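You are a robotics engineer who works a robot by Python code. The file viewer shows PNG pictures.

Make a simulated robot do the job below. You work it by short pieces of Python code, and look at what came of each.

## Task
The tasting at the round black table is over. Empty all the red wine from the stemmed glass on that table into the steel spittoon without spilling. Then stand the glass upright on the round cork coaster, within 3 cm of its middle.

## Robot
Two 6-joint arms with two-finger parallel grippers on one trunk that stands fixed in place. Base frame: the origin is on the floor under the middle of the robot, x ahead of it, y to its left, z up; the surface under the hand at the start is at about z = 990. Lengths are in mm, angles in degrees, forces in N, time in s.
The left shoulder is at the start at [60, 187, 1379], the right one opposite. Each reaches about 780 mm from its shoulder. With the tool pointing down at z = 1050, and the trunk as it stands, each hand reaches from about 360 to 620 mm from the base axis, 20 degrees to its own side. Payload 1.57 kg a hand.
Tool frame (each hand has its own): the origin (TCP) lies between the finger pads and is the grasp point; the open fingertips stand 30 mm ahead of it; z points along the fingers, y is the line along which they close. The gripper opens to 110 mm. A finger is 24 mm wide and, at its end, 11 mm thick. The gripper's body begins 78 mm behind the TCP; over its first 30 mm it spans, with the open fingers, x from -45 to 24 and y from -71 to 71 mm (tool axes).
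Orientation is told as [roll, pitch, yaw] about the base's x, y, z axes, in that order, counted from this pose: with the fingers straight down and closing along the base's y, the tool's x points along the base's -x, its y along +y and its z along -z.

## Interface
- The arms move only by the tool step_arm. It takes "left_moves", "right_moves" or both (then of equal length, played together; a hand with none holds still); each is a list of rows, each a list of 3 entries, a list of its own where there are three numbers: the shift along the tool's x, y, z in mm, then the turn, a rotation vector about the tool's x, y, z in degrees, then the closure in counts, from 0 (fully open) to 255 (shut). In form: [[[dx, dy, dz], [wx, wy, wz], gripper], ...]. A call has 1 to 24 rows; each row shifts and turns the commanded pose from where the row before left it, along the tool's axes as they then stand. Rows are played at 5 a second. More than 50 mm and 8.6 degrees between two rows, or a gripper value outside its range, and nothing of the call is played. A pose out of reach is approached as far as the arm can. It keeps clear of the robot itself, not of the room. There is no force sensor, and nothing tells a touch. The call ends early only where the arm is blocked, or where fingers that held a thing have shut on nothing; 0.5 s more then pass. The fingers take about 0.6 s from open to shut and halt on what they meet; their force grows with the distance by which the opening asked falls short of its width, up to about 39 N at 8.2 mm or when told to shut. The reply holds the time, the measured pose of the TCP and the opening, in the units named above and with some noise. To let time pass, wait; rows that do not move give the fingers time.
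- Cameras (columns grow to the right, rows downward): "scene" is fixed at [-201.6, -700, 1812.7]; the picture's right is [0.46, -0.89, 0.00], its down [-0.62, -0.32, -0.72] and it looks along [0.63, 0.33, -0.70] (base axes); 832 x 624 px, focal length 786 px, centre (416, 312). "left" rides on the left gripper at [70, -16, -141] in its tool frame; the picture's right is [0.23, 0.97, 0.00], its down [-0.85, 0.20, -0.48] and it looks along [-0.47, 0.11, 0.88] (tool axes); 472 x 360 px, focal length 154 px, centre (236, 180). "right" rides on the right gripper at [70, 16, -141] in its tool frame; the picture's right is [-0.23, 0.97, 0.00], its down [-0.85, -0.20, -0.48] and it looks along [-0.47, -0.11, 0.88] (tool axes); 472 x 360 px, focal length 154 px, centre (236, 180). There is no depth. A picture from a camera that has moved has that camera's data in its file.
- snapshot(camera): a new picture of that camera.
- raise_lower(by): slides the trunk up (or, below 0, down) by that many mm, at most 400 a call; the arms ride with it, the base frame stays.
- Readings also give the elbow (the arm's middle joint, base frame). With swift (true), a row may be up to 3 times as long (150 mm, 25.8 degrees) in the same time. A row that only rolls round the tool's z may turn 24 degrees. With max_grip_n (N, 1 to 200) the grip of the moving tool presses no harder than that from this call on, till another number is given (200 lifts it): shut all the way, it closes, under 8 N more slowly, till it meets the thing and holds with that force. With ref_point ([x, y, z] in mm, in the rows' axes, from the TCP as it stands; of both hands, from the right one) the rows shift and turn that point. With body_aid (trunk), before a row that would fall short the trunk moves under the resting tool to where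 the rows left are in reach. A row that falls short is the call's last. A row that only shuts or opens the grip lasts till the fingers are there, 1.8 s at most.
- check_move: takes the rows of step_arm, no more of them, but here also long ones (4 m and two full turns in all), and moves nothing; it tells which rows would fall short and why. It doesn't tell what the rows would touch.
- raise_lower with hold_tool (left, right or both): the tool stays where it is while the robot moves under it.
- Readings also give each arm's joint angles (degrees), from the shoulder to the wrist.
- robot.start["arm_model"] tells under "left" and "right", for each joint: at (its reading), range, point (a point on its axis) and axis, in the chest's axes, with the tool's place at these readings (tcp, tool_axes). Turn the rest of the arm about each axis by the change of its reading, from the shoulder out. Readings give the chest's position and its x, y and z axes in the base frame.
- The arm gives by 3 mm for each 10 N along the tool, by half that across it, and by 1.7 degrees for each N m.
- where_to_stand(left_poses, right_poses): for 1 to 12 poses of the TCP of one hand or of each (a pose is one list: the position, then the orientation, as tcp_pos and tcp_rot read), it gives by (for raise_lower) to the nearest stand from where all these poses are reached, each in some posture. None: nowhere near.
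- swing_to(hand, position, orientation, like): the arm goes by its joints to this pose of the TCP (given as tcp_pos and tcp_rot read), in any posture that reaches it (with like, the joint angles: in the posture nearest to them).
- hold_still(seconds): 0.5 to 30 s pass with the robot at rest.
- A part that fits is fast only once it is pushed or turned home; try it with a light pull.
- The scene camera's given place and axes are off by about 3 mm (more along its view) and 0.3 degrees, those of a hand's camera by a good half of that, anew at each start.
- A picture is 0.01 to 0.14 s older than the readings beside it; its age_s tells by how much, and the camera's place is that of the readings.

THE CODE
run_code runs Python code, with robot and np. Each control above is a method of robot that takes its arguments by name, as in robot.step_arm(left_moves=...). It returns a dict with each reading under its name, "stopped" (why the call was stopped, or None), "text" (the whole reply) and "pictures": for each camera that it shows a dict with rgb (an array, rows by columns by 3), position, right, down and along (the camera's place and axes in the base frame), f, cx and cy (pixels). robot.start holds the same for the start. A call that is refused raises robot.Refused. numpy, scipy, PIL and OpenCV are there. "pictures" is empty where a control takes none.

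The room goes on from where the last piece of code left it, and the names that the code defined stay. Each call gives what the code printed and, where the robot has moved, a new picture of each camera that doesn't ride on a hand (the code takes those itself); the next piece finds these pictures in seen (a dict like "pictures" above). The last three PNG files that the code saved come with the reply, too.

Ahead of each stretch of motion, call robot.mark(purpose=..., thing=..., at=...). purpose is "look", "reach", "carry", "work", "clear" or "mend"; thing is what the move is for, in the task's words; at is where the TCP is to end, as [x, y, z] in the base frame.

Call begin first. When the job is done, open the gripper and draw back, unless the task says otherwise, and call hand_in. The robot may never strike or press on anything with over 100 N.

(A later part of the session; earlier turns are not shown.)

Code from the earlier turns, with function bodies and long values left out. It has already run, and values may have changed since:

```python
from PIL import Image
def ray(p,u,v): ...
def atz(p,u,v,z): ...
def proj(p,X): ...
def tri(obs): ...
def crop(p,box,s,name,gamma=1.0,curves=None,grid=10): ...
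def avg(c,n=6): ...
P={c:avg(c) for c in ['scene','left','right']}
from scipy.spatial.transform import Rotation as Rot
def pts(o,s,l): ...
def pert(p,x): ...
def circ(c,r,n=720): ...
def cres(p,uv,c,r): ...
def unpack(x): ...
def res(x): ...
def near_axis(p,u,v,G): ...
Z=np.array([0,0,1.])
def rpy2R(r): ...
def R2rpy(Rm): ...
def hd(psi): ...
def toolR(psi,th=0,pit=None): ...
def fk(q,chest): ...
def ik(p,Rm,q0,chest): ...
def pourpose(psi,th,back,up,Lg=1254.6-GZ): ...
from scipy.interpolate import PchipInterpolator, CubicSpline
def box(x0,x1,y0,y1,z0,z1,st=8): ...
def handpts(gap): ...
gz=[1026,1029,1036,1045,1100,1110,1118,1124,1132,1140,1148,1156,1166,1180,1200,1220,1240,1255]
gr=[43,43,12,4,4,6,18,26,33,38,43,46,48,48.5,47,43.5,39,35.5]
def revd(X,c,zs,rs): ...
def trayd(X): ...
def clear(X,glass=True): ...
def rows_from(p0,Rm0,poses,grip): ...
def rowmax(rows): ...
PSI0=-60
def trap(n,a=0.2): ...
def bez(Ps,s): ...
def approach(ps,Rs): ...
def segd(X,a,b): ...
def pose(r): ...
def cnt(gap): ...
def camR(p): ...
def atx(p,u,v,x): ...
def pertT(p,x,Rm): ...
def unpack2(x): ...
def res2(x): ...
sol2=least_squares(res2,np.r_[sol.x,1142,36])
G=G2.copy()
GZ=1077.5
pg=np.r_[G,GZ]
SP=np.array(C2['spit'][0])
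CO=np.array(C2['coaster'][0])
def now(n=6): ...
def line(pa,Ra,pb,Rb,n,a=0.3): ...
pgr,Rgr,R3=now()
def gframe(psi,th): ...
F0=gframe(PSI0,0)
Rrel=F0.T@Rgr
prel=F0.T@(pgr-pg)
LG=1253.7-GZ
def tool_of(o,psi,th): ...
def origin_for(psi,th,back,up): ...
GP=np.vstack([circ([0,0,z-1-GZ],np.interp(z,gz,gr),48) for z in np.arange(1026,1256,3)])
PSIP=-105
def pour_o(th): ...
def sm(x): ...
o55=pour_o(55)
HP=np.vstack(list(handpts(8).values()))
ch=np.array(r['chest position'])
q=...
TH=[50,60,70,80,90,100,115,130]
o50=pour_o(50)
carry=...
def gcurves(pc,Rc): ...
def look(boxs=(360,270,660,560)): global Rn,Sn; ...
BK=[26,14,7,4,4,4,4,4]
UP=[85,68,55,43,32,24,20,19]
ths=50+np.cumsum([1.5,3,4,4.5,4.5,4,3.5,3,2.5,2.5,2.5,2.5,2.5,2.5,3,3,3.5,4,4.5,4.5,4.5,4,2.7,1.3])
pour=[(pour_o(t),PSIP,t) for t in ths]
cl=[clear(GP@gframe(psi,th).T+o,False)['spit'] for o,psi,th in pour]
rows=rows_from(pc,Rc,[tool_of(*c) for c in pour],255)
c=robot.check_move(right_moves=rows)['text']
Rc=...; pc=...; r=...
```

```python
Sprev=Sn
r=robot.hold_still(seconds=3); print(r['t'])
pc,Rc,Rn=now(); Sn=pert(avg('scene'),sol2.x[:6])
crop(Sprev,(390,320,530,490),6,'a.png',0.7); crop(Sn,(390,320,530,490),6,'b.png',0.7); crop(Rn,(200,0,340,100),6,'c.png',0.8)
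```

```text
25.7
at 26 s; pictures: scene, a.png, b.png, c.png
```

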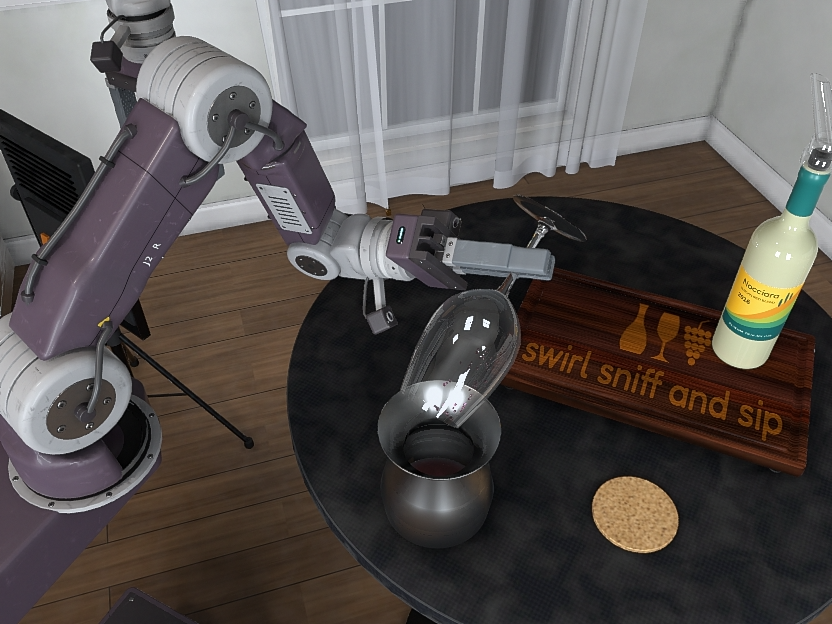

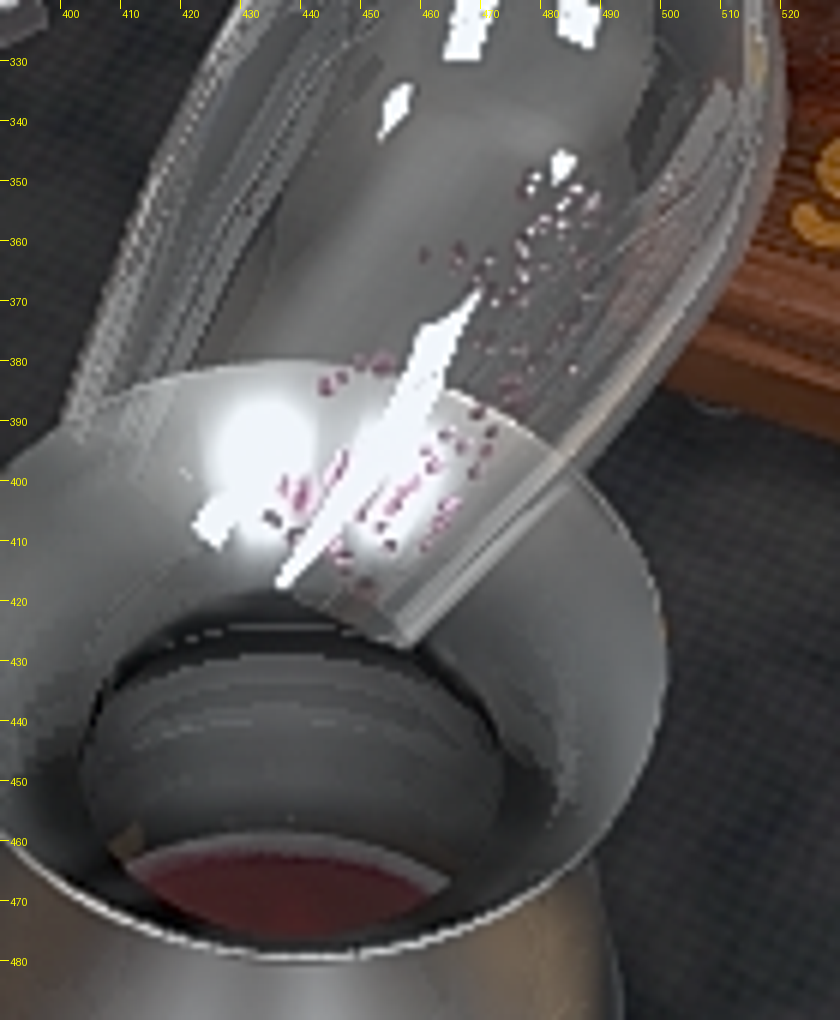

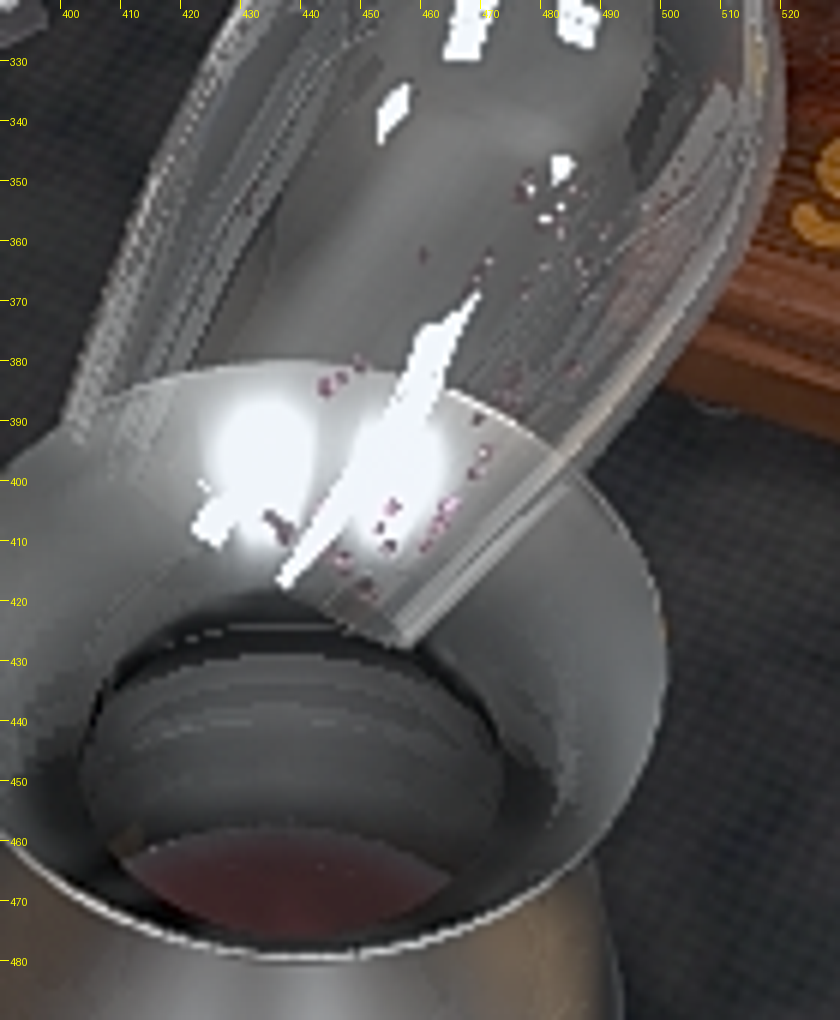

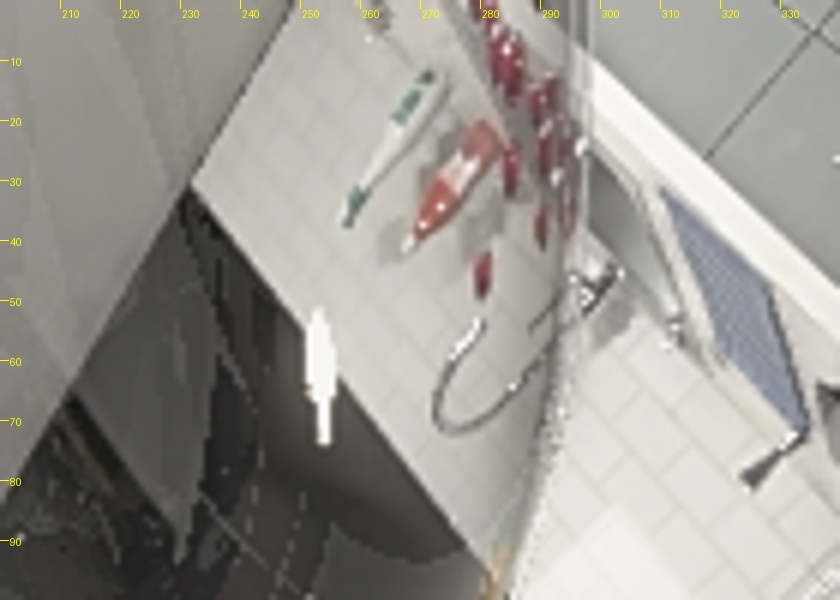

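```python
r=robot.hold_still(seconds=5); print(r['t'])
pc,Rc,Rn=now(); Sn=pert(avg('scene'),sol2.x[:6])
crop(Sn,(390,320,530,490),6,'b.png',0.7); crop(Rn,(200,0,340,100),6,'c.png',0.8)
# plan the return and carry to the coaster
PSIC=-117; oplace=np.r_[CO[:2],CO[2]+GZ-1025.3]; oab=oplace+[0,0,14]; print(oplace)
ku=[0,.1,.2,.3,.4,.55,.7,.85,1]
kth=[128,112,96,80,63,38,15,2,0]
ko=[pour_o(128),pour_o(112),pour_o(96)+[0,0,2],pour_o(80)+[0,0,6],[440,-545,1163],[421,-595,1135],[388,-655,1116],[365,-690,1094],oab]
kpsi=[PSIP]*4+[-106,-109,-113,-116.5,PSIC]
fo,ft,fp=PchipInterpolator(ku,np.array(ko)),PchipInterpolator(ku,kth),PchipInterpolator(ku,kpsi)
ret=[(fo(s),float(fp(s)),float(ft(s))) for s in trap(24,0.14)]
q=np.array(r['right_joint angles'])
for o,psi,th in ret+[(oplace,PSIC,0)]:
    p,Rm=tool_of(o,psi,th); q,e=ik(p,Rm,q,ch)
    print(np.round(o),round(psi),round(th),np.round(q),round(e,1),'G',list(clear(GP@gframe(psi,th).T+o,False).values()),'H',list(clear(HP@Rm.T+p,False).values()))
rows=rows_from(pc,Rc,[tool_of(*c) for c in ret],255); print(rowmax(rows)); print(robot.check_move(right_moves=rows)['text'])
```

```text
30.7
[ 360.30343874 -697.29831919 1047.94448755]
[ 384. -515. 1294.] -105 127 [  16.   41.    0.  121. -112.   96.  107.] 0.0 G [17, 262, 211, 169] H [44, 290, 174, 162]
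[ 392. -518. 1286.] -105 123 [  16.   42.    0.  119. -113.   95.  103.] 0.0 G [17, 252, 206, 169] H [42, 281, 167, 160]
[ 404. -521. 1273.] -105 118 [  16.   43.    0.  117. -113.   92.   97.] 0.0 G [17, 238, 198, 169] H [40, 268, 157, 158]
[ 417. -524. 1255.] -105 110 [  16.   45.    0.  115. -113.   89.   90.] 0.0 G [19, 223, 189, 171] H [38, 255, 146, 154]
[ 428. -527. 1237.] -105 102 [  16.   47.    0.  112. -113.   86.   82.] 0.0 G [22, 212, 177, 174] H [37, 245, 132, 146]
[ 435. -529. 1220.] -105 94 [  16.   49.    0.  110. -112.   83.   74.] 0.0 G [21, 205, 152, 173] H [37, 241, 120, 141]
[ 440. -530. 1206.] -105 87 [  16.   49.    0.  109. -111.   80.   67.] 0.0 G [22, 201, 132, 170] H [39, 237, 107, 135]
[ 442. -531. 1192.] -105 79 [  16.   50.    0.  108. -110.   77.   59.] 0.0 G [23, 199, 111, 149] H [42, 233, 94, 122]
[ 441. -537. 1176.] -105 71 [  17.   51.    0.  106. -108.   75.   50.] 0.0 G [23, 195, 90, 128] H [44, 228, 79, 108]
[ 440. -546. 1162.] -106 62 [  18.   52.    0.  103. -106.   72.   40.] 0.0 G [25, 189, 71, 109] H [45, 221, 69, 98]
[ 436. -559. 1152.] -107 54 [  20.   53.    0.  100. -103.   69.   29.] 0.0 G [31, 183, 60, 96] H [34, 215, 67, 93]
[ 429. -576. 1143.] -108 46 [  22.   55.    0.   96. -100.   67.   18.] 0.0 G [39, 178, 57, 85] H [22, 210, 72, 91]
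[ 421. -595. 1135.] -109 38 [ 25.  56.   0.  92. -97.  65.   6.] 0.0 G [50, 175, 57, 77] H [14, 207, 80, 91]
[ 411. -614. 1129.] -110 30 [ 27.  58.   0.  86. -93.  64.  -6.] 0.0 G [63, 175, 58, 71] H [16, 208, 87, 92]
[ 400. -635. 1123.] -112 22 [ 30.  61.   0.  80. -90.  64. -19.] 0.0 G [78, 180, 59, 67] H [19, 194, 90, 94]
[ 389. -653. 1117.] -113 16 [ 32.  63.   0.  74. -86.  64. -30.] 0.0 G [91, 187, 59, 64] H [24, 185, 87, 96]
[ 380. -668. 1110.] -114 10 [ 34.  67.   0.  68. -83.  65. -39.] 0.0 G [102, 195, 61, 60] H [27, 179, 80, 94]
[ 371. -680. 1103.] -116 5 [ 35.  70.   0.  61. -80.  67. -48.] 0.0 G [112, 203, 67, 57] H [31, 174, 70, 89]
[ 366. -689. 1096.] -116 2 [ 36.  74.   0.  55. -79.  68. -53.] 0.0 G [119, 210, 73, 51] H [34, 170, 59, 83]
[ 363. -693. 1087.] -117 1 [ 37.  76.   0.  52. -78.  68. -55.] 0.0 G [120, 210, 75, 43] H [35, 168, 49, 74]
[ 361. -696. 1077.] -117 0 [ 37.  78.   0.  50. -78.  69. -56.] 0.0 G [121, 210, 77, 34] H [36, 167, 40, 64]
[ 361. -697. 1069.] -117 0 [ 37.  80.   0.  48. -78.  69. -57.] 0.0 G [121, 210, 78, 26] H [36, 167, 32, 56]
[ 360. -697. 1064.] -117 0 [ 37.  81.   0.  47. -78.  69. -57.] 0.0 G [121, 210, 78, 21] H [36, 166, 28, 51]
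[ 360. -697. 1062.] -117 0 [ 37.  81.   0.  46. -78.  69. -57.] 0.0 G [121, 210, 78, 19] H [36, 166, 26, 50]
[ 360. -697. 1048.] -117 0 [ 37.  84.   0.  44. -78.  69. -57.] 0.0 G [120, 210, 78, 5] H [36, 166, 14, 36]
(np.float64(24.7), np.float64(8.3))
every row is in reach
at 31 s; pictures: scene, b.png, c.png
```

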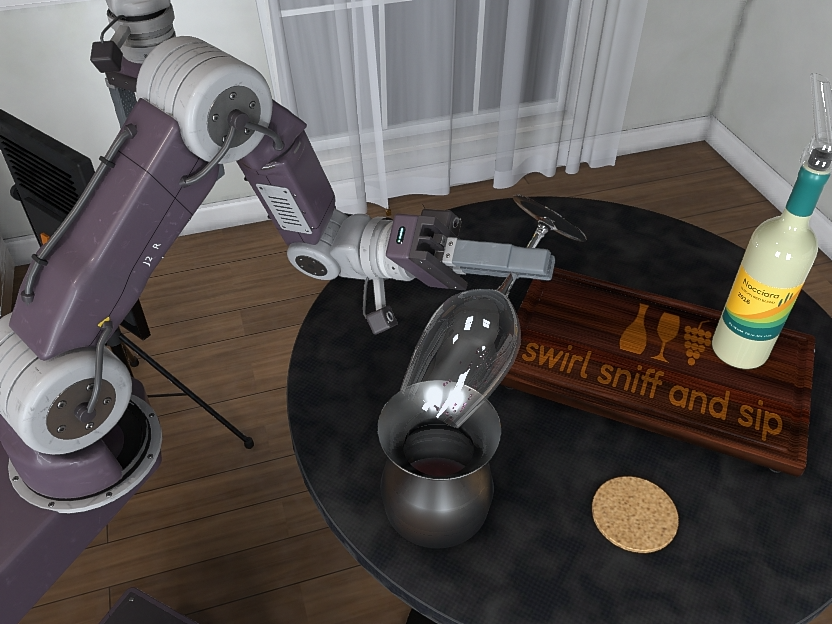

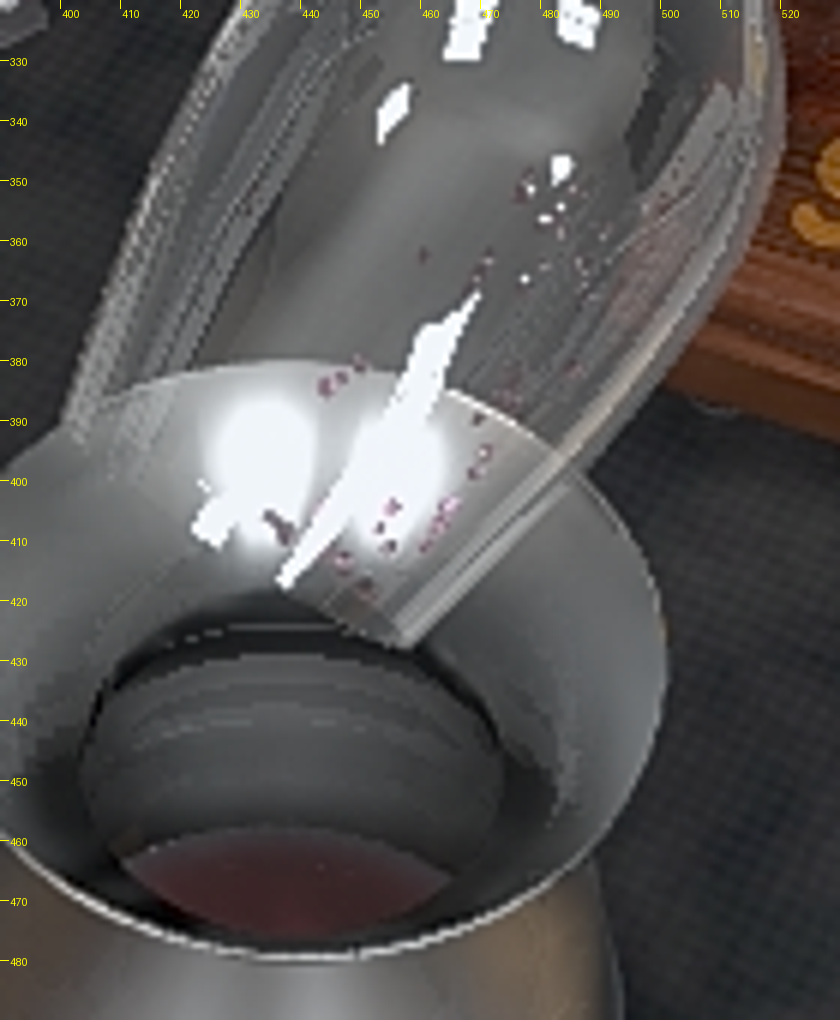

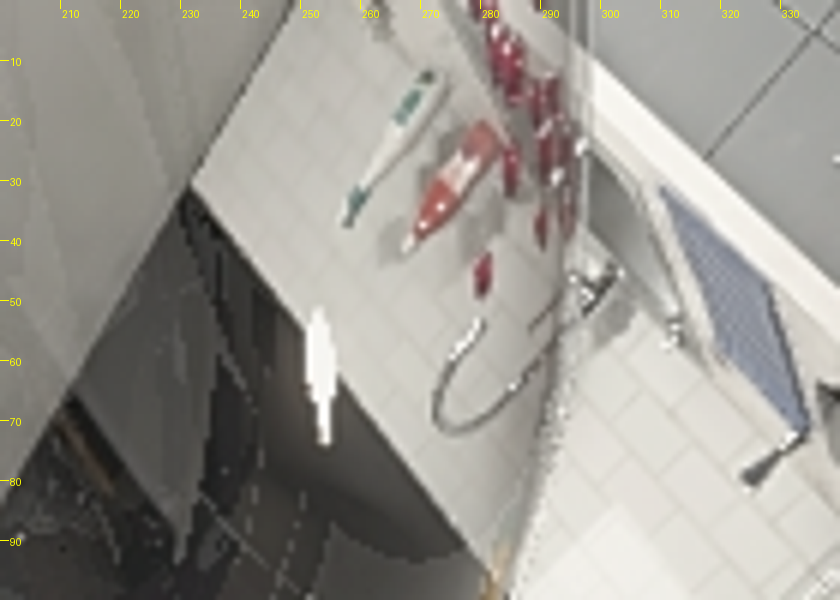

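```python
TH=[50,60,70,80,90,100,115,130,145,160]; BK=[26,14,7,4,4,4,4,4,10,18]; UP=[85,68,55,43,32,24,20,19,18,18]
ths=128+30*trap(9,0.35); pour2=[(pour_o(t),PSIP,t) for t in ths]
q=np.array(r['right_joint angles']); ok=True
for o,psi,th in pour2:
    p,Rm=tool_of(o,psi,th); q,e=ik(p,Rm,q,ch); a=clear(GP@gframe(psi,th).T+o,False); b=clear(HP@Rm.T+p,False)
    print(np.round(o),round(th),np.round(q),round(e,1),a,b); ok&=(e<1 and min(a.values())>12 and min(b.values())>20)
rows=rows_from(pc,Rc,[tool_of(*c) for c in pour2],255); print(rowmax(rows)); c=robot.check_move(right_moves=rows)['text']; print(c)
if ok and 'every row' in c:
    robot.mark(purpose='work',thing='red wine from the stemmed glass into the steel spittoon',at=[float(v) for v in tool_of(*pour2[-1])[0]])
    r=robot.step_arm(right_moves=rows); print(r['text'])
    r=robot.hold_still(seconds=3)
    pc,Rc,Rn=now(); Sn=pert(avg('scene'),sol2.x[:6])
    crop(Sn,(370,270,530,490),5,'b.png',0.7); crop(Rn,(200,0,340,100),6,'c.png',0.8)
```

```text
[ 380. -514. 1298.] 129 [  16.   40.    0.  121. -112.   97.  109.] 0.0 {'spit': 18, 'bottle': 267, 'tray': 214, 'table': 170} {'spit': 45, 'bottle': 296, 'tray': 178, 'table': 163}
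[ 374. -513. 1303.] 131 [  16.   39.    0.  122. -112.   98.  112.] 0.0 {'spit': 18, 'bottle': 271, 'tray': 217, 'table': 170} {'spit': 45, 'bottle': 302, 'tray': 182, 'table': 163}
[ 365. -510. 1310.] 135 [  16.   39.    0.  124. -111.  100.  116.] 0.0 {'spit': 17, 'bottle': 279, 'tray': 220, 'table': 169} {'spit': 47, 'bottle': 310, 'tray': 188, 'table': 165}
[ 354. -507. 1318.] 140 [  16.   38.    0.  125. -110.  101.  121.] 0.0 {'spit': 17, 'bottle': 289, 'tray': 223, 'table': 169} {'spit': 49, 'bottle': 319, 'tray': 196, 'table': 167}
[ 343. -504. 1324.] 146 [  16.   37.    0.  126. -109.  103.  127.] 0.0 {'spit': 17, 'bottle': 300, 'tray': 225, 'table': 169} {'spit': 52, 'bottle': 330, 'tray': 204, 'table': 169}
[ 330. -501. 1330.] 151 [  16.   36.    0.  128. -107.  105.  132.] 0.0 {'spit': 17, 'bottle': 312, 'tray': 226, 'table': 169} {'spit': 54, 'bottle': 341, 'tray': 211, 'table': 171}
[ 321. -498. 1334.] 155 [  16.   36.    0.  129. -106.  106.  137.] 0.0 {'spit': 17, 'bottle': 323, 'tray': 225, 'table': 169} {'spit': 55, 'bottle': 350, 'tray': 217, 'table': 172}
[ 315. -497. 1335.] 157 [  16.   35.    0.  129. -105.  107.  140.] 0.0 {'spit': 17, 'bottle': 329, 'tray': 225, 'table': 169} {'spit': 56, 'bottle': 356, 'tray': 219, 'table': 173}
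[ 313. -496. 1336.] 158 [  16.   35.    0.  130. -105.  107.  141.] 0.0 {'spit': 17, 'bottle': 331, 'tray': 224, 'table': 169} {'spit': 57, 'bottle': 358, 'tray': 219, 'table': 174}
(np.float64(13.7), np.float64(5.1))
every row is in reach
t: 33.3
left_tcp_pos: [405.4, -43.3, 1281.5]
left_tcp_rot: [0.1, 0.2, -0.1]
left_finger_gap: 110.0
left_joint angles: [-33.6, 27.0, 0.0, 67.2, 0.0, 85.8, 33.6]
left_elbow: [196.5, 98.6, 1509.6]
right_tcp_pos: [311.7, -497.2, 1335.7]
right_tcp_rot: [-132.9, -59.3, 32.5]
right_finger_gap: 7.1
right_joint angles: [16.5, 34.7, 0.0, 130.3, -105.1, 107.1, 141.2]
right_elbow: [242.1, -240.6, 1484.3]
right joints allow a turn about the tool's z of: [30.0, -310.0]
trunk travel left (down, up): [-797.0, 193.0]
chest position: [0.8, -2.6, 1269.2]
chest axes: [[1.0, 0.0, -0.0011], [0.0, 1.0, 0.0012], [0.0011, -0.0012, 1.0]]
at 36 s; pictures: scene, b.png, c.png
```

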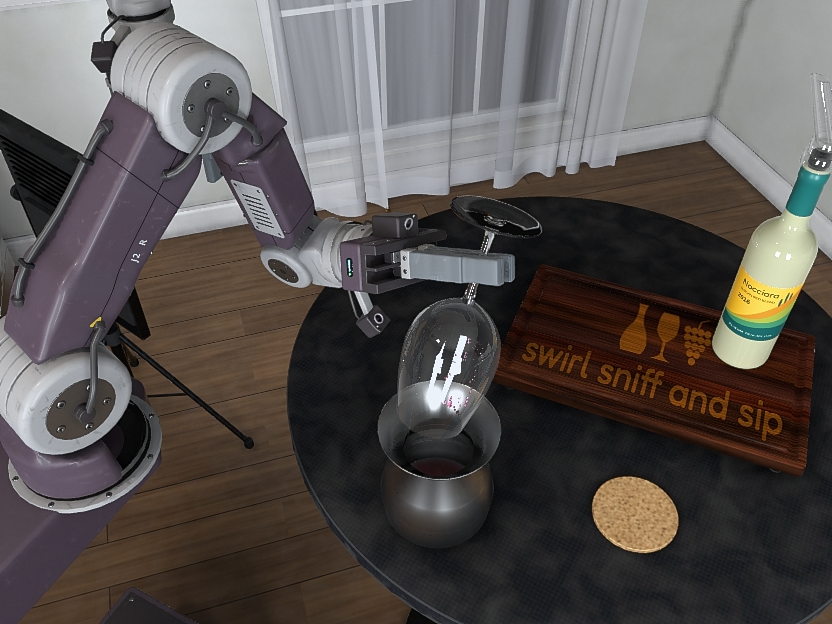

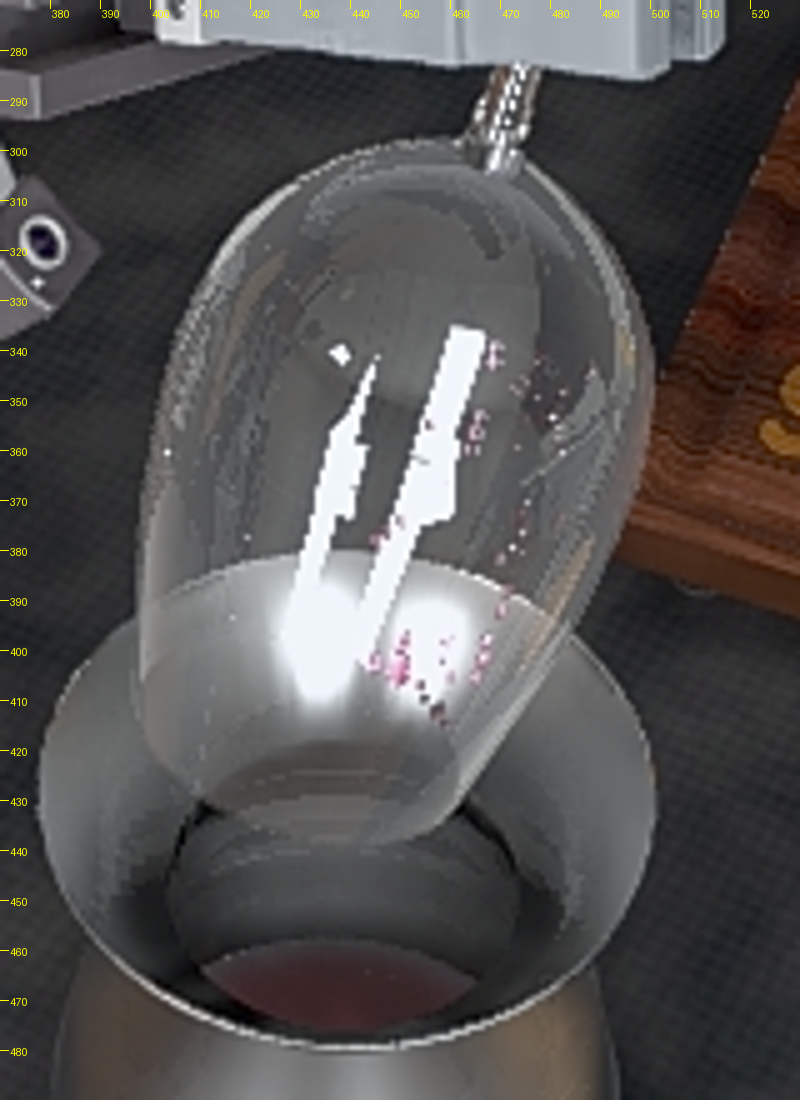

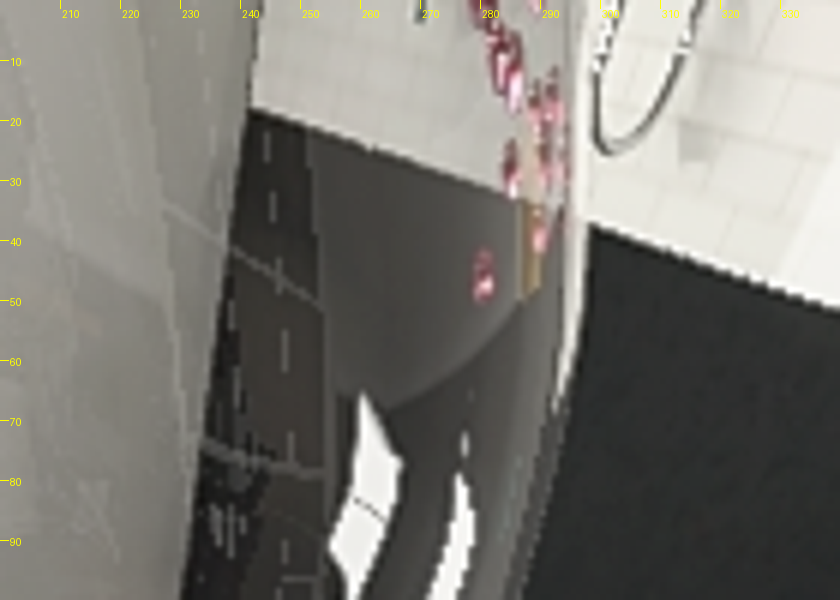

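```python
kth=[158,143,128,112,96,80,62,38,15,2,0]
ko=[pour_o(158),pour_o(143),pour_o(128)+[0,0,2],pour_o(112)+[0,0,3],pour_o(96)+[2,0,5],pour_o(80)+[6,-2,10],[448,-547,1170],[432,-592,1142],[395,-654,1118],[366,-690,1090],oab]
kpsi=[PSIP]*5+[-105.5,-107.5,-111,-115,-117,PSIC]
ko=np.array(ko,float); seg=np.maximum(np.hypot(np.diff(kth),np.diff(kpsi))/8.2,np.linalg.norm(np.diff(ko,axis=0),axis=1)/28); ku=np.r_[0,np.cumsum(seg)]/seg.sum(); print(seg.sum())
fo,ft,fp=PchipInterpolator(ku,ko),PchipInterpolator(ku,kth),PchipInterpolator(ku,kpsi)
uu=np.linspace(0,1,1001); m=np.maximum(np.hypot(np.diff(ft(uu)),np.diff(fp(uu)))/8.2,np.linalg.norm(np.diff(fo(uu),axis=0),axis=1)/28); m=np.r_[0,np.cumsum(m)]/m.sum()
ret=[(fo(s),float(fp(s)),float(ft(s))) for s in np.interp(trap(24,0.14),m,uu)]
q=np.array(r['right_joint angles'])
for o,psi,th in ret:
    p,Rm=tool_of(o,psi,th); q,e=ik(p,Rm,q,ch)
    print(np.round(o),round(psi),round(th),np.round(q),round(e,1),'G',list(clear(GP@gframe(psi,th).T+o,False).values()),'H',list(clear(HP@Rm.T+p,False).values()))
rows=rows_from(pc,Rc,[tool_of(*c) for c in ret],255); print(rowmax(rows)); print(robot.check_move(right_moves=rows)['text'])
```

```text
20.511901534913395
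[ 316. -497. 1335.] -105 157 [  16.   35.    0.  129. -106.  107.  139.] 0.0 G [17, 328, 225, 169] H [56, 355, 219, 173]
[ 325. -500. 1332.] -105 153 [  16.   36.    0.  128. -107.  106.  135.] 0.0 G [17, 318, 226, 169] H [54, 346, 214, 171]
[ 339. -503. 1326.] -105 147 [  16.   37.    0.  127. -109.  104.  128.] 0.0 G [17, 303, 225, 169] H [52, 333, 205, 169]
[ 358. -508. 1316.] -105 139 [  16.   38.    0.  124. -110.  101.  119.] 0.0 G [18, 286, 222, 170] H [49, 316, 194, 166]
[ 376. -513. 1303.] -105 131 [  16.   39.    0.  122. -112.   98.  111.] 0.0 G [19, 270, 217, 171] H [47, 301, 182, 165]
[ 393. -518. 1288.] -105 123 [  16.   41.    0.  119. -113.   94.  102.] 0.0 G [20, 252, 208, 172] H [44, 281, 169, 163]
[ 409. -522. 1269.] -105 114 [  16.   44.    0.  116. -113.   91.   94.] 0.0 G [21, 232, 197, 173] H [41, 263, 156, 161]
[ 423. -526. 1249.] -105 106 [  16.   46.    0.  113. -113.   88.   86.] 0.0 G [24, 217, 186, 176] H [40, 250, 142, 153]
[ 434. -528. 1230.] -105 98 [  16.   48.    0.  111. -112.   84.   77.] 0.0 G [24, 207, 166, 176] H [39, 241, 128, 146]
[ 442. -530. 1215.] -105 90 [  16.   49.    0.  108. -111.   81.   69.] 0.0 G [25, 199, 143, 176] H [42, 236, 116, 144]
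[ 447. -532. 1201.] -105 82 [  16.   50.    0.  106. -109.   78.   59.] 0.0 G [28, 194, 122, 160] H [47, 229, 102, 130]
[ 448. -536. 1187.] -106 74 [  16.   51.    0.  104. -107.   75.   50.] 0.0 G [31, 190, 103, 141] H [51, 224, 89, 118]
[ 448. -543. 1175.] -107 65 [  17.   52.    0.  101. -104.   73.   40.] 0.0 G [34, 185, 85, 123] H [55, 217, 78, 109]
[ 447. -553. 1164.] -108 57 [  18.   53.    0.   97. -101.   70.   29.] 0.0 G [40, 179, 71, 109] H [49, 211, 71, 103]
[ 442. -568. 1154.] -109 49 [ 20.  55.   0.  93. -97.  68.  18.] 0.0 G [47, 173, 62, 97] H [40, 205, 70, 100]
[ 435. -585. 1145.] -111 41 [ 23.  57.   0.  88. -94.  67.   6.] 0.0 G [55, 169, 58, 87] H [33, 201, 74, 98]
[ 426. -604. 1137.] -112 33 [ 25.  59.   0.  83. -90.  66.  -6.] 0.0 G [66, 167, 57, 79] H [31, 200, 80, 98]
[ 414. -626. 1130.] -113 25 [ 28.  61.   0.  77. -86.  66. -19.] 0.0 G [78, 170, 58, 73] H [32, 190, 88, 98]
[ 399. -648. 1121.] -115 17 [ 31.  65.   0.  70. -83.  66. -31.] 0.0 G [92, 178, 57, 68] H [33, 178, 87, 98]
[ 384. -669. 1110.] -116 10 [ 34.  69.   0.  62. -80.  67. -43.] 0.0 G [105, 191, 58, 60] H [35, 173, 78, 94]
[ 369. -686. 1096.] -117 3 [ 36.  74.   0.  54. -78.  69. -53.] 0.0 G [117, 206, 69, 50] H [36, 168, 59, 82]
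[ 363. -694. 1078.] -117 1 [ 37.  78.   0.  50. -78.  69. -56.] 0.0 G [120, 209, 75, 34] H [36, 167, 40, 65]
[ 361. -697. 1066.] -117 0 [ 37.  80.   0.  47. -78.  69. -57.] 0.0 G [121, 210, 78, 23] H [36, 166, 29, 54]
[ 360. -697. 1062.] -117 0 [ 37.  81.   0.  46. -78.  69. -57.] 0.0 G [121, 210, 78, 19] H [36, 166, 26, 50]
(np.float64(27.9), np.float64(8.2))
every row is in reach
at 36 s; pictures: scene
```

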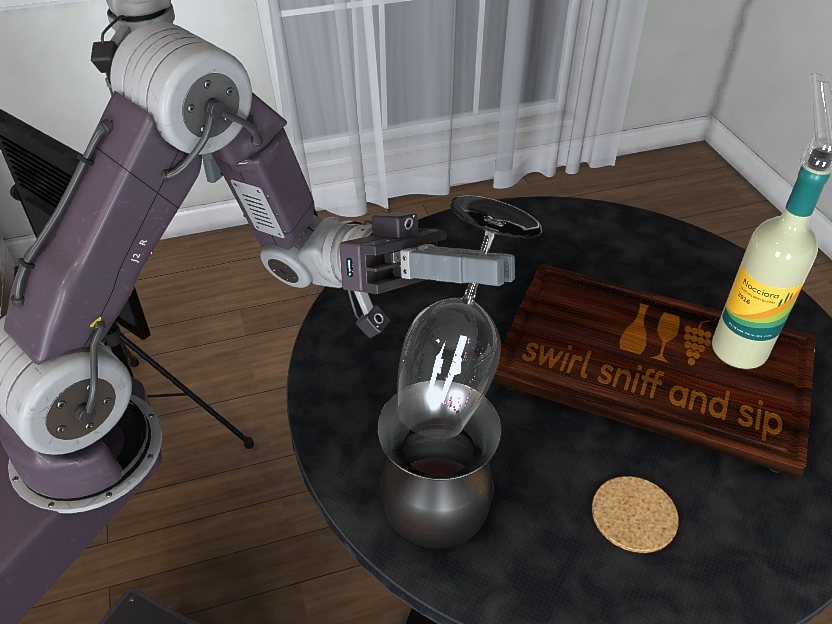

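```python
robot.mark(purpose='carry',thing='stemmed glass',at=[float(v) for v in tool_of(oplace,PSIC,0)[0]])
r=robot.step_arm(right_moves=rows); print(r['text'])
pc,Rc,Rn=now(); Sn=pert(avg('scene'),sol2.x[:6]); Rnc=pertT(Rn,sol2.x[12:18],Rc)
F=Rc@Rrel.T; print('origin',pc-F@prel,'axis',F[:,2])
crop(Rnc,(80,0,400,260),4,'a.png',0.8,curves=gcurves(pc,Rc)[:2]+[circ(CO,49.9,60)],grid=20)
crop(Sn,(480,320,740,570),4,'b.png',0.8,curves=gcurves(pc,Rc),grid=20)
```

```text
t: 41.6
left_tcp_pos: [405.5, -43.3, 1281.5]
left_tcp_rot: [0.1, 0.2, -0.1]
left_finger_gap: 110.0
left_joint angles: [-33.5, 26.8, 0.0, 67.6, 0.0, 85.7, 33.5]
left_elbow: [189.8, 99.3, 1509.9]
right_tcp_pos: [363.4, -695.1, 1064.7]
right_tcp_rot: [-1.2, 67.8, 62.0]
right_finger_gap: 7.1
right_joint angles: [37.1, 79.8, 0.0, 48.5, -78.1, 68.4, -55.4]
right_elbow: [291.3, -360.5, 1289.8]
right joints allow a turn about the tool's z of: [220.0, -110.0]
trunk travel left (down, up): [-797.0, 193.0]
chest position: [1.9, -2.8, 1268.9]
chest axes: [[1.0, 0.0, -0.0016], [0.0, 1.0, 0.002], [0.0016, -0.002, 1.0]]
origin [ 363.22767612 -696.1195716  1062.7306804 ] axis [-7.18578028e-03  6.00253721e-04  9.99974002e-01]
at 42 s; pictures: scene, a.png, b.png
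```

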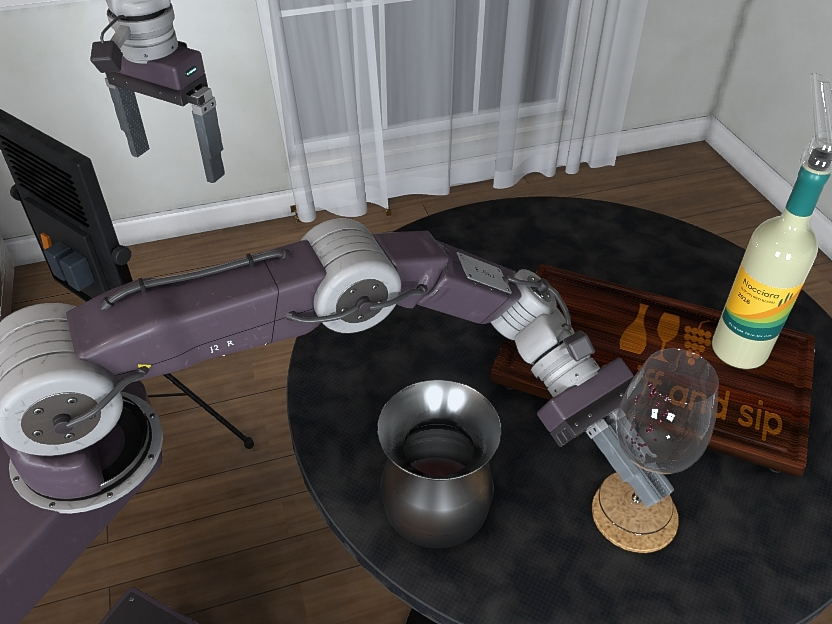

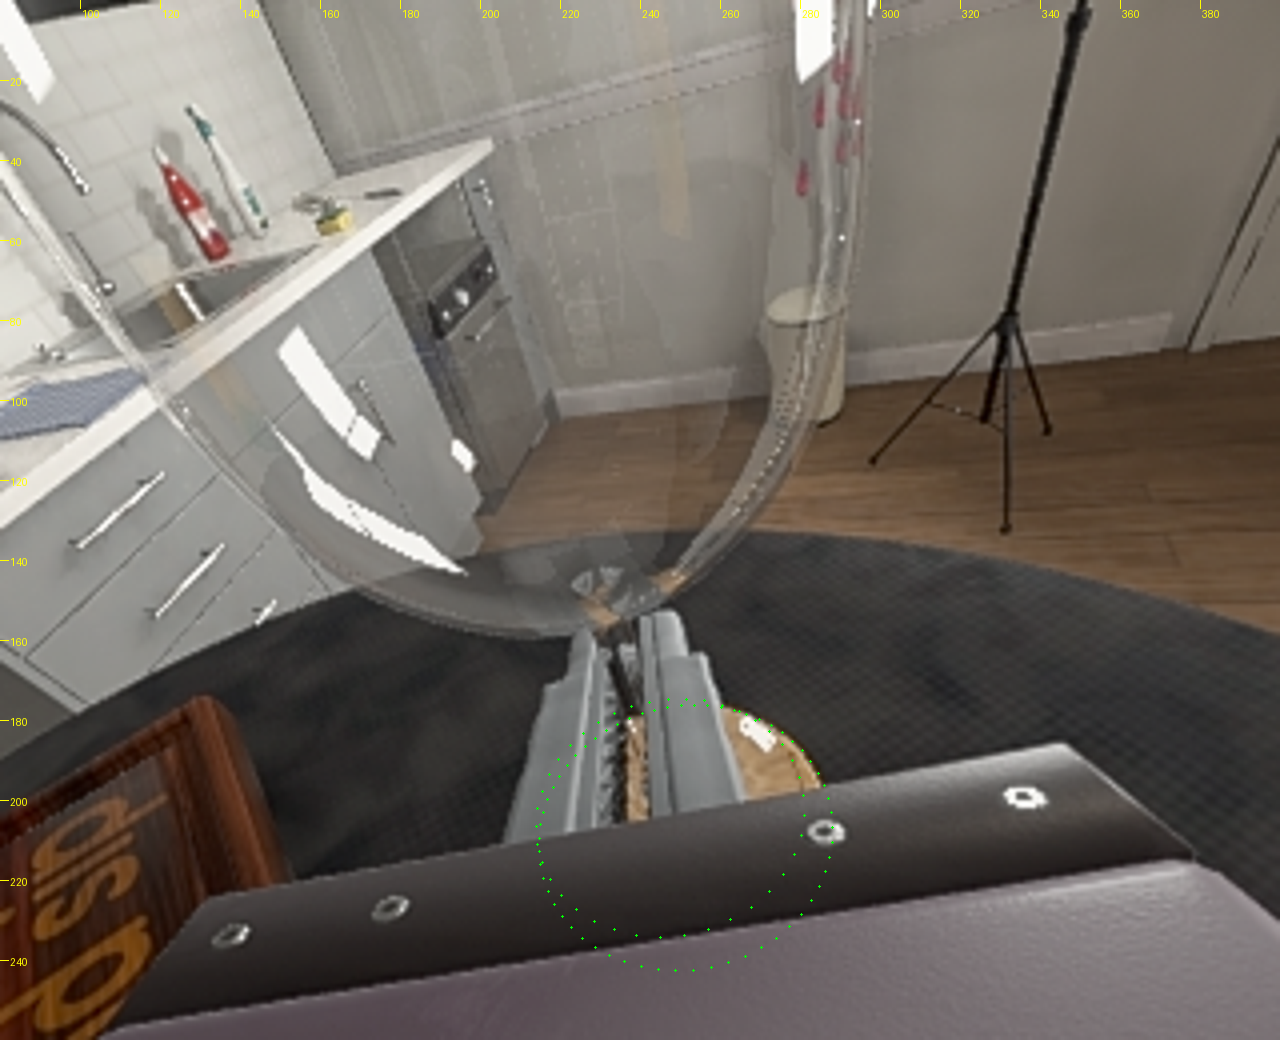

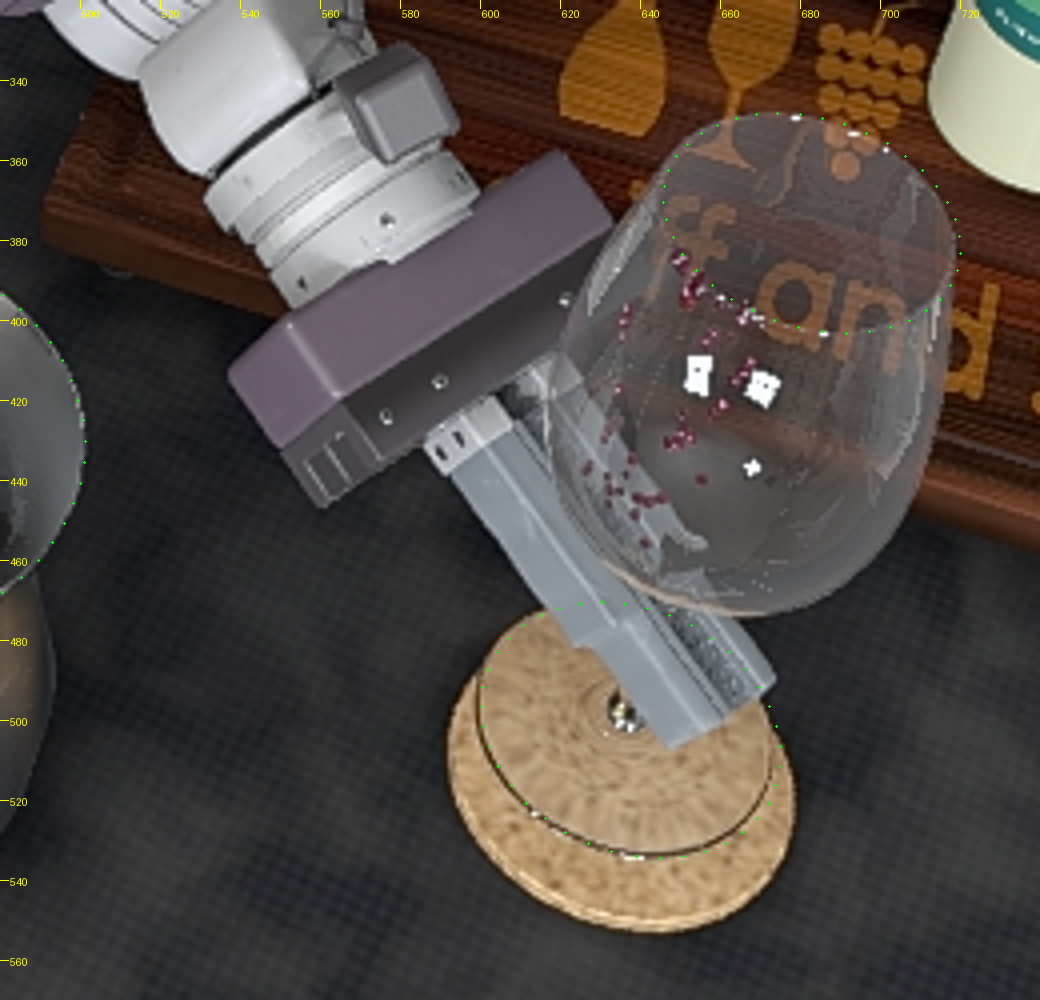

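```python
pt,Rt=tool_of(oplace+[0,0,-1.8],PSIC,0)
r=robot.step_arm(right_moves=rows_from(pc,Rc,line(pc,Rc,pt,Rt,6,0.4),255)); print(r['text'],pt)
pc,Rc,Rn=now(); Sn=pert(avg('scene'),sol2.x[:6]); Rnc=pertT(Rn,sol2.x[12:18],Rc)
F=Rc@Rrel.T; print('origin',pc-F@prel,'axis',F[:,2])
crop(Rnc,(190,140,310,230),8,'a.png',0.8,curves=gcurves(pc,Rc)[:2]+[circ(CO,49.9,60)],grid=20)
crop(Sn,(570,455,700,570),7,'b.png',0.8,curves=[circ([*(pc-F@prel)[:2],CO[2]+1.6],42.8,40)],grid=20)
```

```text
t: 43.4
left_tcp_pos: [405.3, -42.6, 1281.5]
left_tcp_rot: [0.1, 0.2, -0.1]
left_finger_gap: 110.0
left_joint angles: [-33.6, 26.9, 0.0, 67.5, 0.0, 85.7, 33.6]
left_elbow: [189.8, 99.3, 1509.9]
right_tcp_pos: [359.8, -695.3, 1049.2]
right_tcp_rot: [-0.2, 67.9, 62.8]
right_finger_gap: 7.1
right_joint angles: [37.4, 82.8, 0.0, 45.9, -78.3, 68.6, -55.4]
right_elbow: [290.7, -361.8, 1271.9]
right joints allow a turn about the tool's z of: [220.0, -110.0]
trunk travel left (down, up): [-797.0, 193.0]
chest position: [0.2, -1.6, 1269.9]
chest axes: [[1.0, 0.0, -0.0013], [0.0, 1.0, 0.001], [0.0013, -0.001, 1.0]] [ 360.05241865 -696.57483408 1046.64537218]
origin [ 358.67299115 -696.96661202 1047.64120141] axis [-1.54567058e-04  4.58915678e-04  9.99999883e-01]
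at 43 s; pictures: scene, a.png, b.png
```

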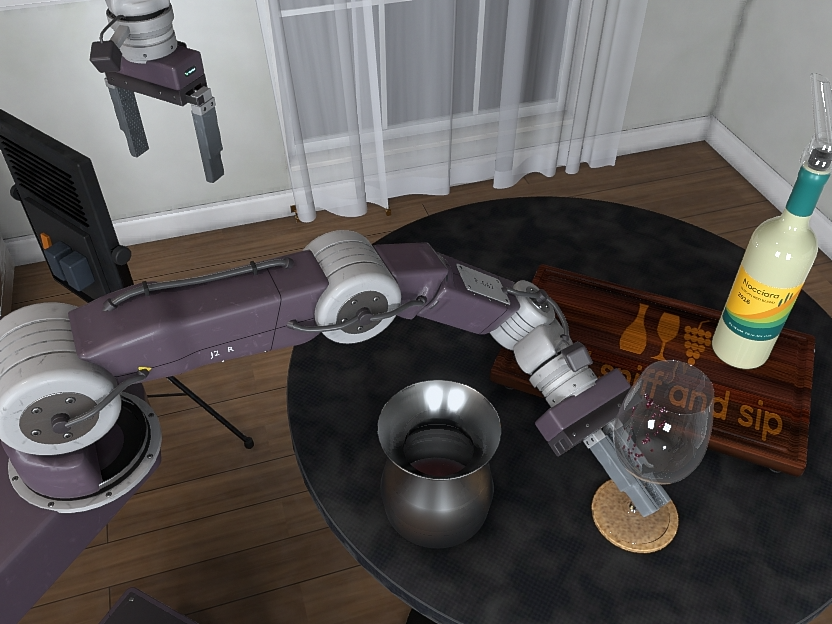

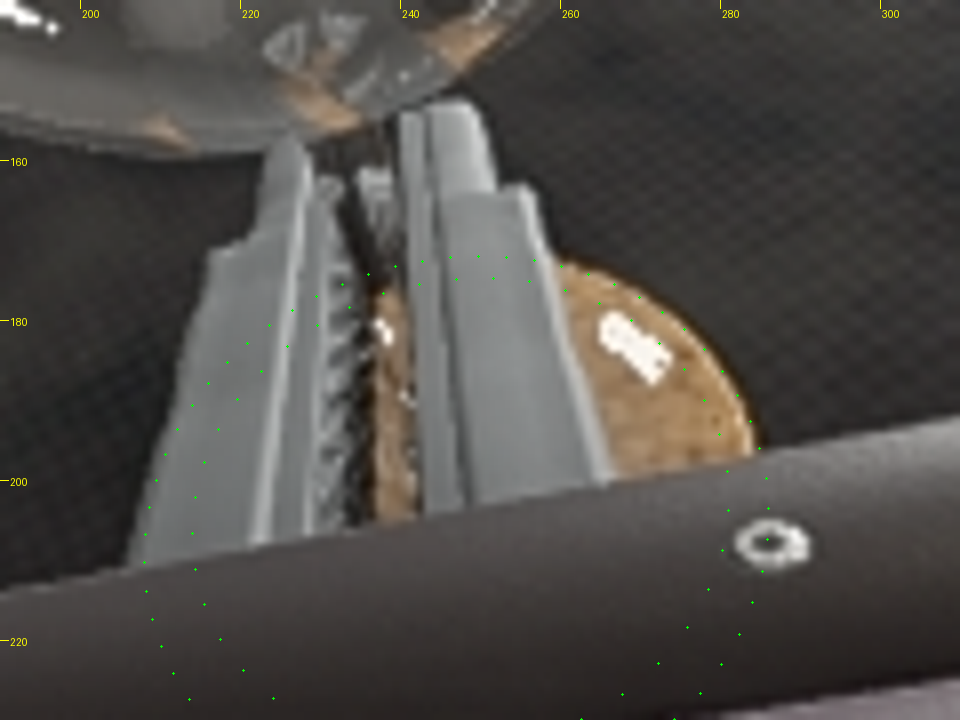

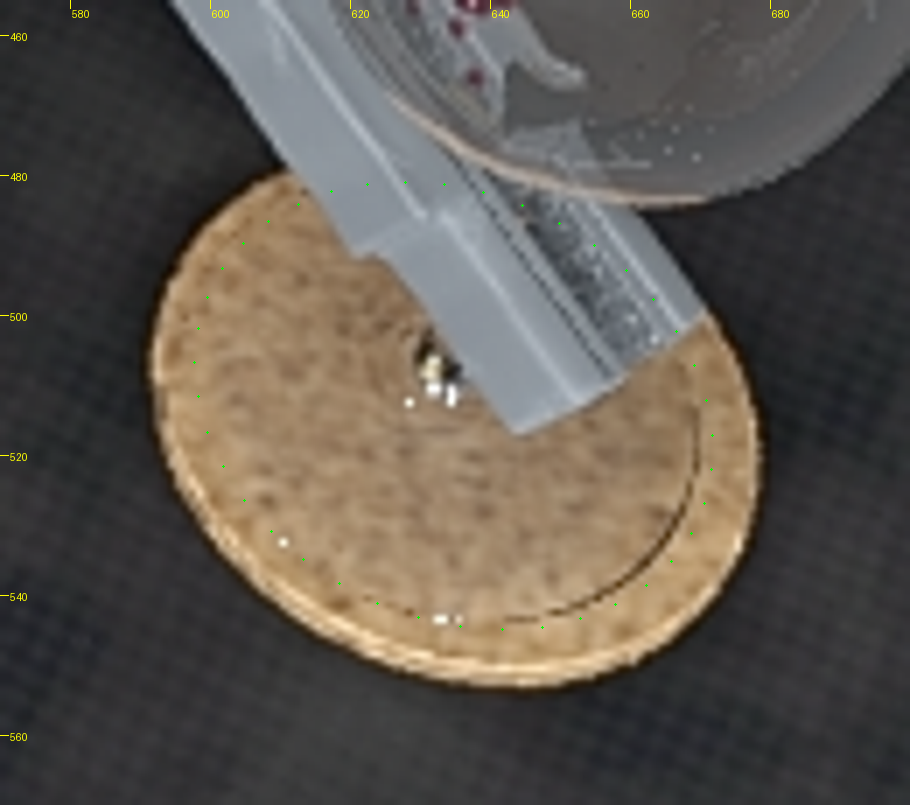

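```python
Gold=G.copy(); G=(pc-F@prel)[:2]
h=hd(PSIC); pend=pc-150*h+60*Z
path=[(pc,Rc)]*3+[(bez([pc,pc-90*h+15*Z,pend],s),Rc) for s in trap(10,0.3)]
gp=[15,28,42,50,56]+[60]*8
q=np.array(r['right_joint angles']); ok=True
for (p,Rm),g in list(zip(path,gp))[2:]:
    q,e=ik(p,Rm,q,ch); d=clear(np.vstack(list(handpts(g).values()))@Rm.T+p); print(np.round(p),round(e,1),d); ok&=(e<1 and min(d.values())>=10)
rows=rows_from(pc,Rc,path,cnt(gp)); c=robot.check_move(right_moves=rows)['text']; print(c)
if ok and 'every row' in c:
    robot.mark(purpose='clear',thing='stemmed glass',at=[float(v) for v in pend])
    r=robot.step_arm(right_moves=rows); print(r['text'])
    pc,Rc,Rn=now(); Sn=pert(avg('scene'),sol2.x[:6]); Rnc=pertT(Rn,sol2.x[12:18],Rc)
    cur=[circ([*CO[:2],CO[2]+1.6],42.8,40),circ([*CO[:2],CO[2]+228.4],34.9,40)]
    crop(Rnc,(80,0,400,260),4,'a.png',0.8,curves=cur,grid=20)
    crop(Sn,(280,240,832,624),3,'b.png',0.65,curves=cur+[circ(SP,65.9,60)],grid=20)
    df=np.abs(Sn['rgb'].astype(int)-P['scene']['rgb'].astype(int)); Image.fromarray(np.clip(df*5,0,255).astype(np.uint8)).save('c.png')
```

```text
[ 358. -696. 1048.] 0.0 {'spit': 34, 'bottle': 168, 'tray': 14, 'table': 35, 'glass': 0}
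[ 360. -692. 1049.] 0.0 {'spit': 34, 'bottle': 168, 'tray': 15, 'table': 36, 'glass': 0}
[ 366. -681. 1051.] 0.0 {'spit': 33, 'bottle': 169, 'tray': 13, 'table': 38, 'glass': 0}
[ 375. -663. 1056.] 0.0 {'spit': 34, 'bottle': 172, 'tray': 15, 'table': 43, 'glass': 3}
[ 386. -642. 1063.] 0.0 {'spit': 35, 'bottle': 177, 'tray': 22, 'table': 50, 'glass': 13}
[ 396. -623. 1071.] 0.0 {'spit': 37, 'bottle': 184, 'tray': 30, 'table': 58, 'glass': 31}
[ 405. -604. 1080.] 0.0 {'spit': 45, 'bottle': 192, 'tray': 39, 'table': 67, 'glass': 52}
[ 414. -587. 1090.] 0.0 {'spit': 50, 'bottle': 200, 'tray': 49, 'table': 77, 'glass': 73}
[ 421. -573. 1100.] 0.0 {'spit': 57, 'bottle': 203, 'tray': 55, 'table': 87, 'glass': 82}
[ 425. -565. 1106.] 0.0 {'spit': 63, 'bottle': 204, 'tray': 58, 'table': 93, 'glass': 86}
[ 427. -563. 1108.] 0.0 {'spit': 65, 'bottle': 205, 'tray': 60, 'table': 95, 'glass': 88}
every row is in reach
at 43 s; pictures: scene
```

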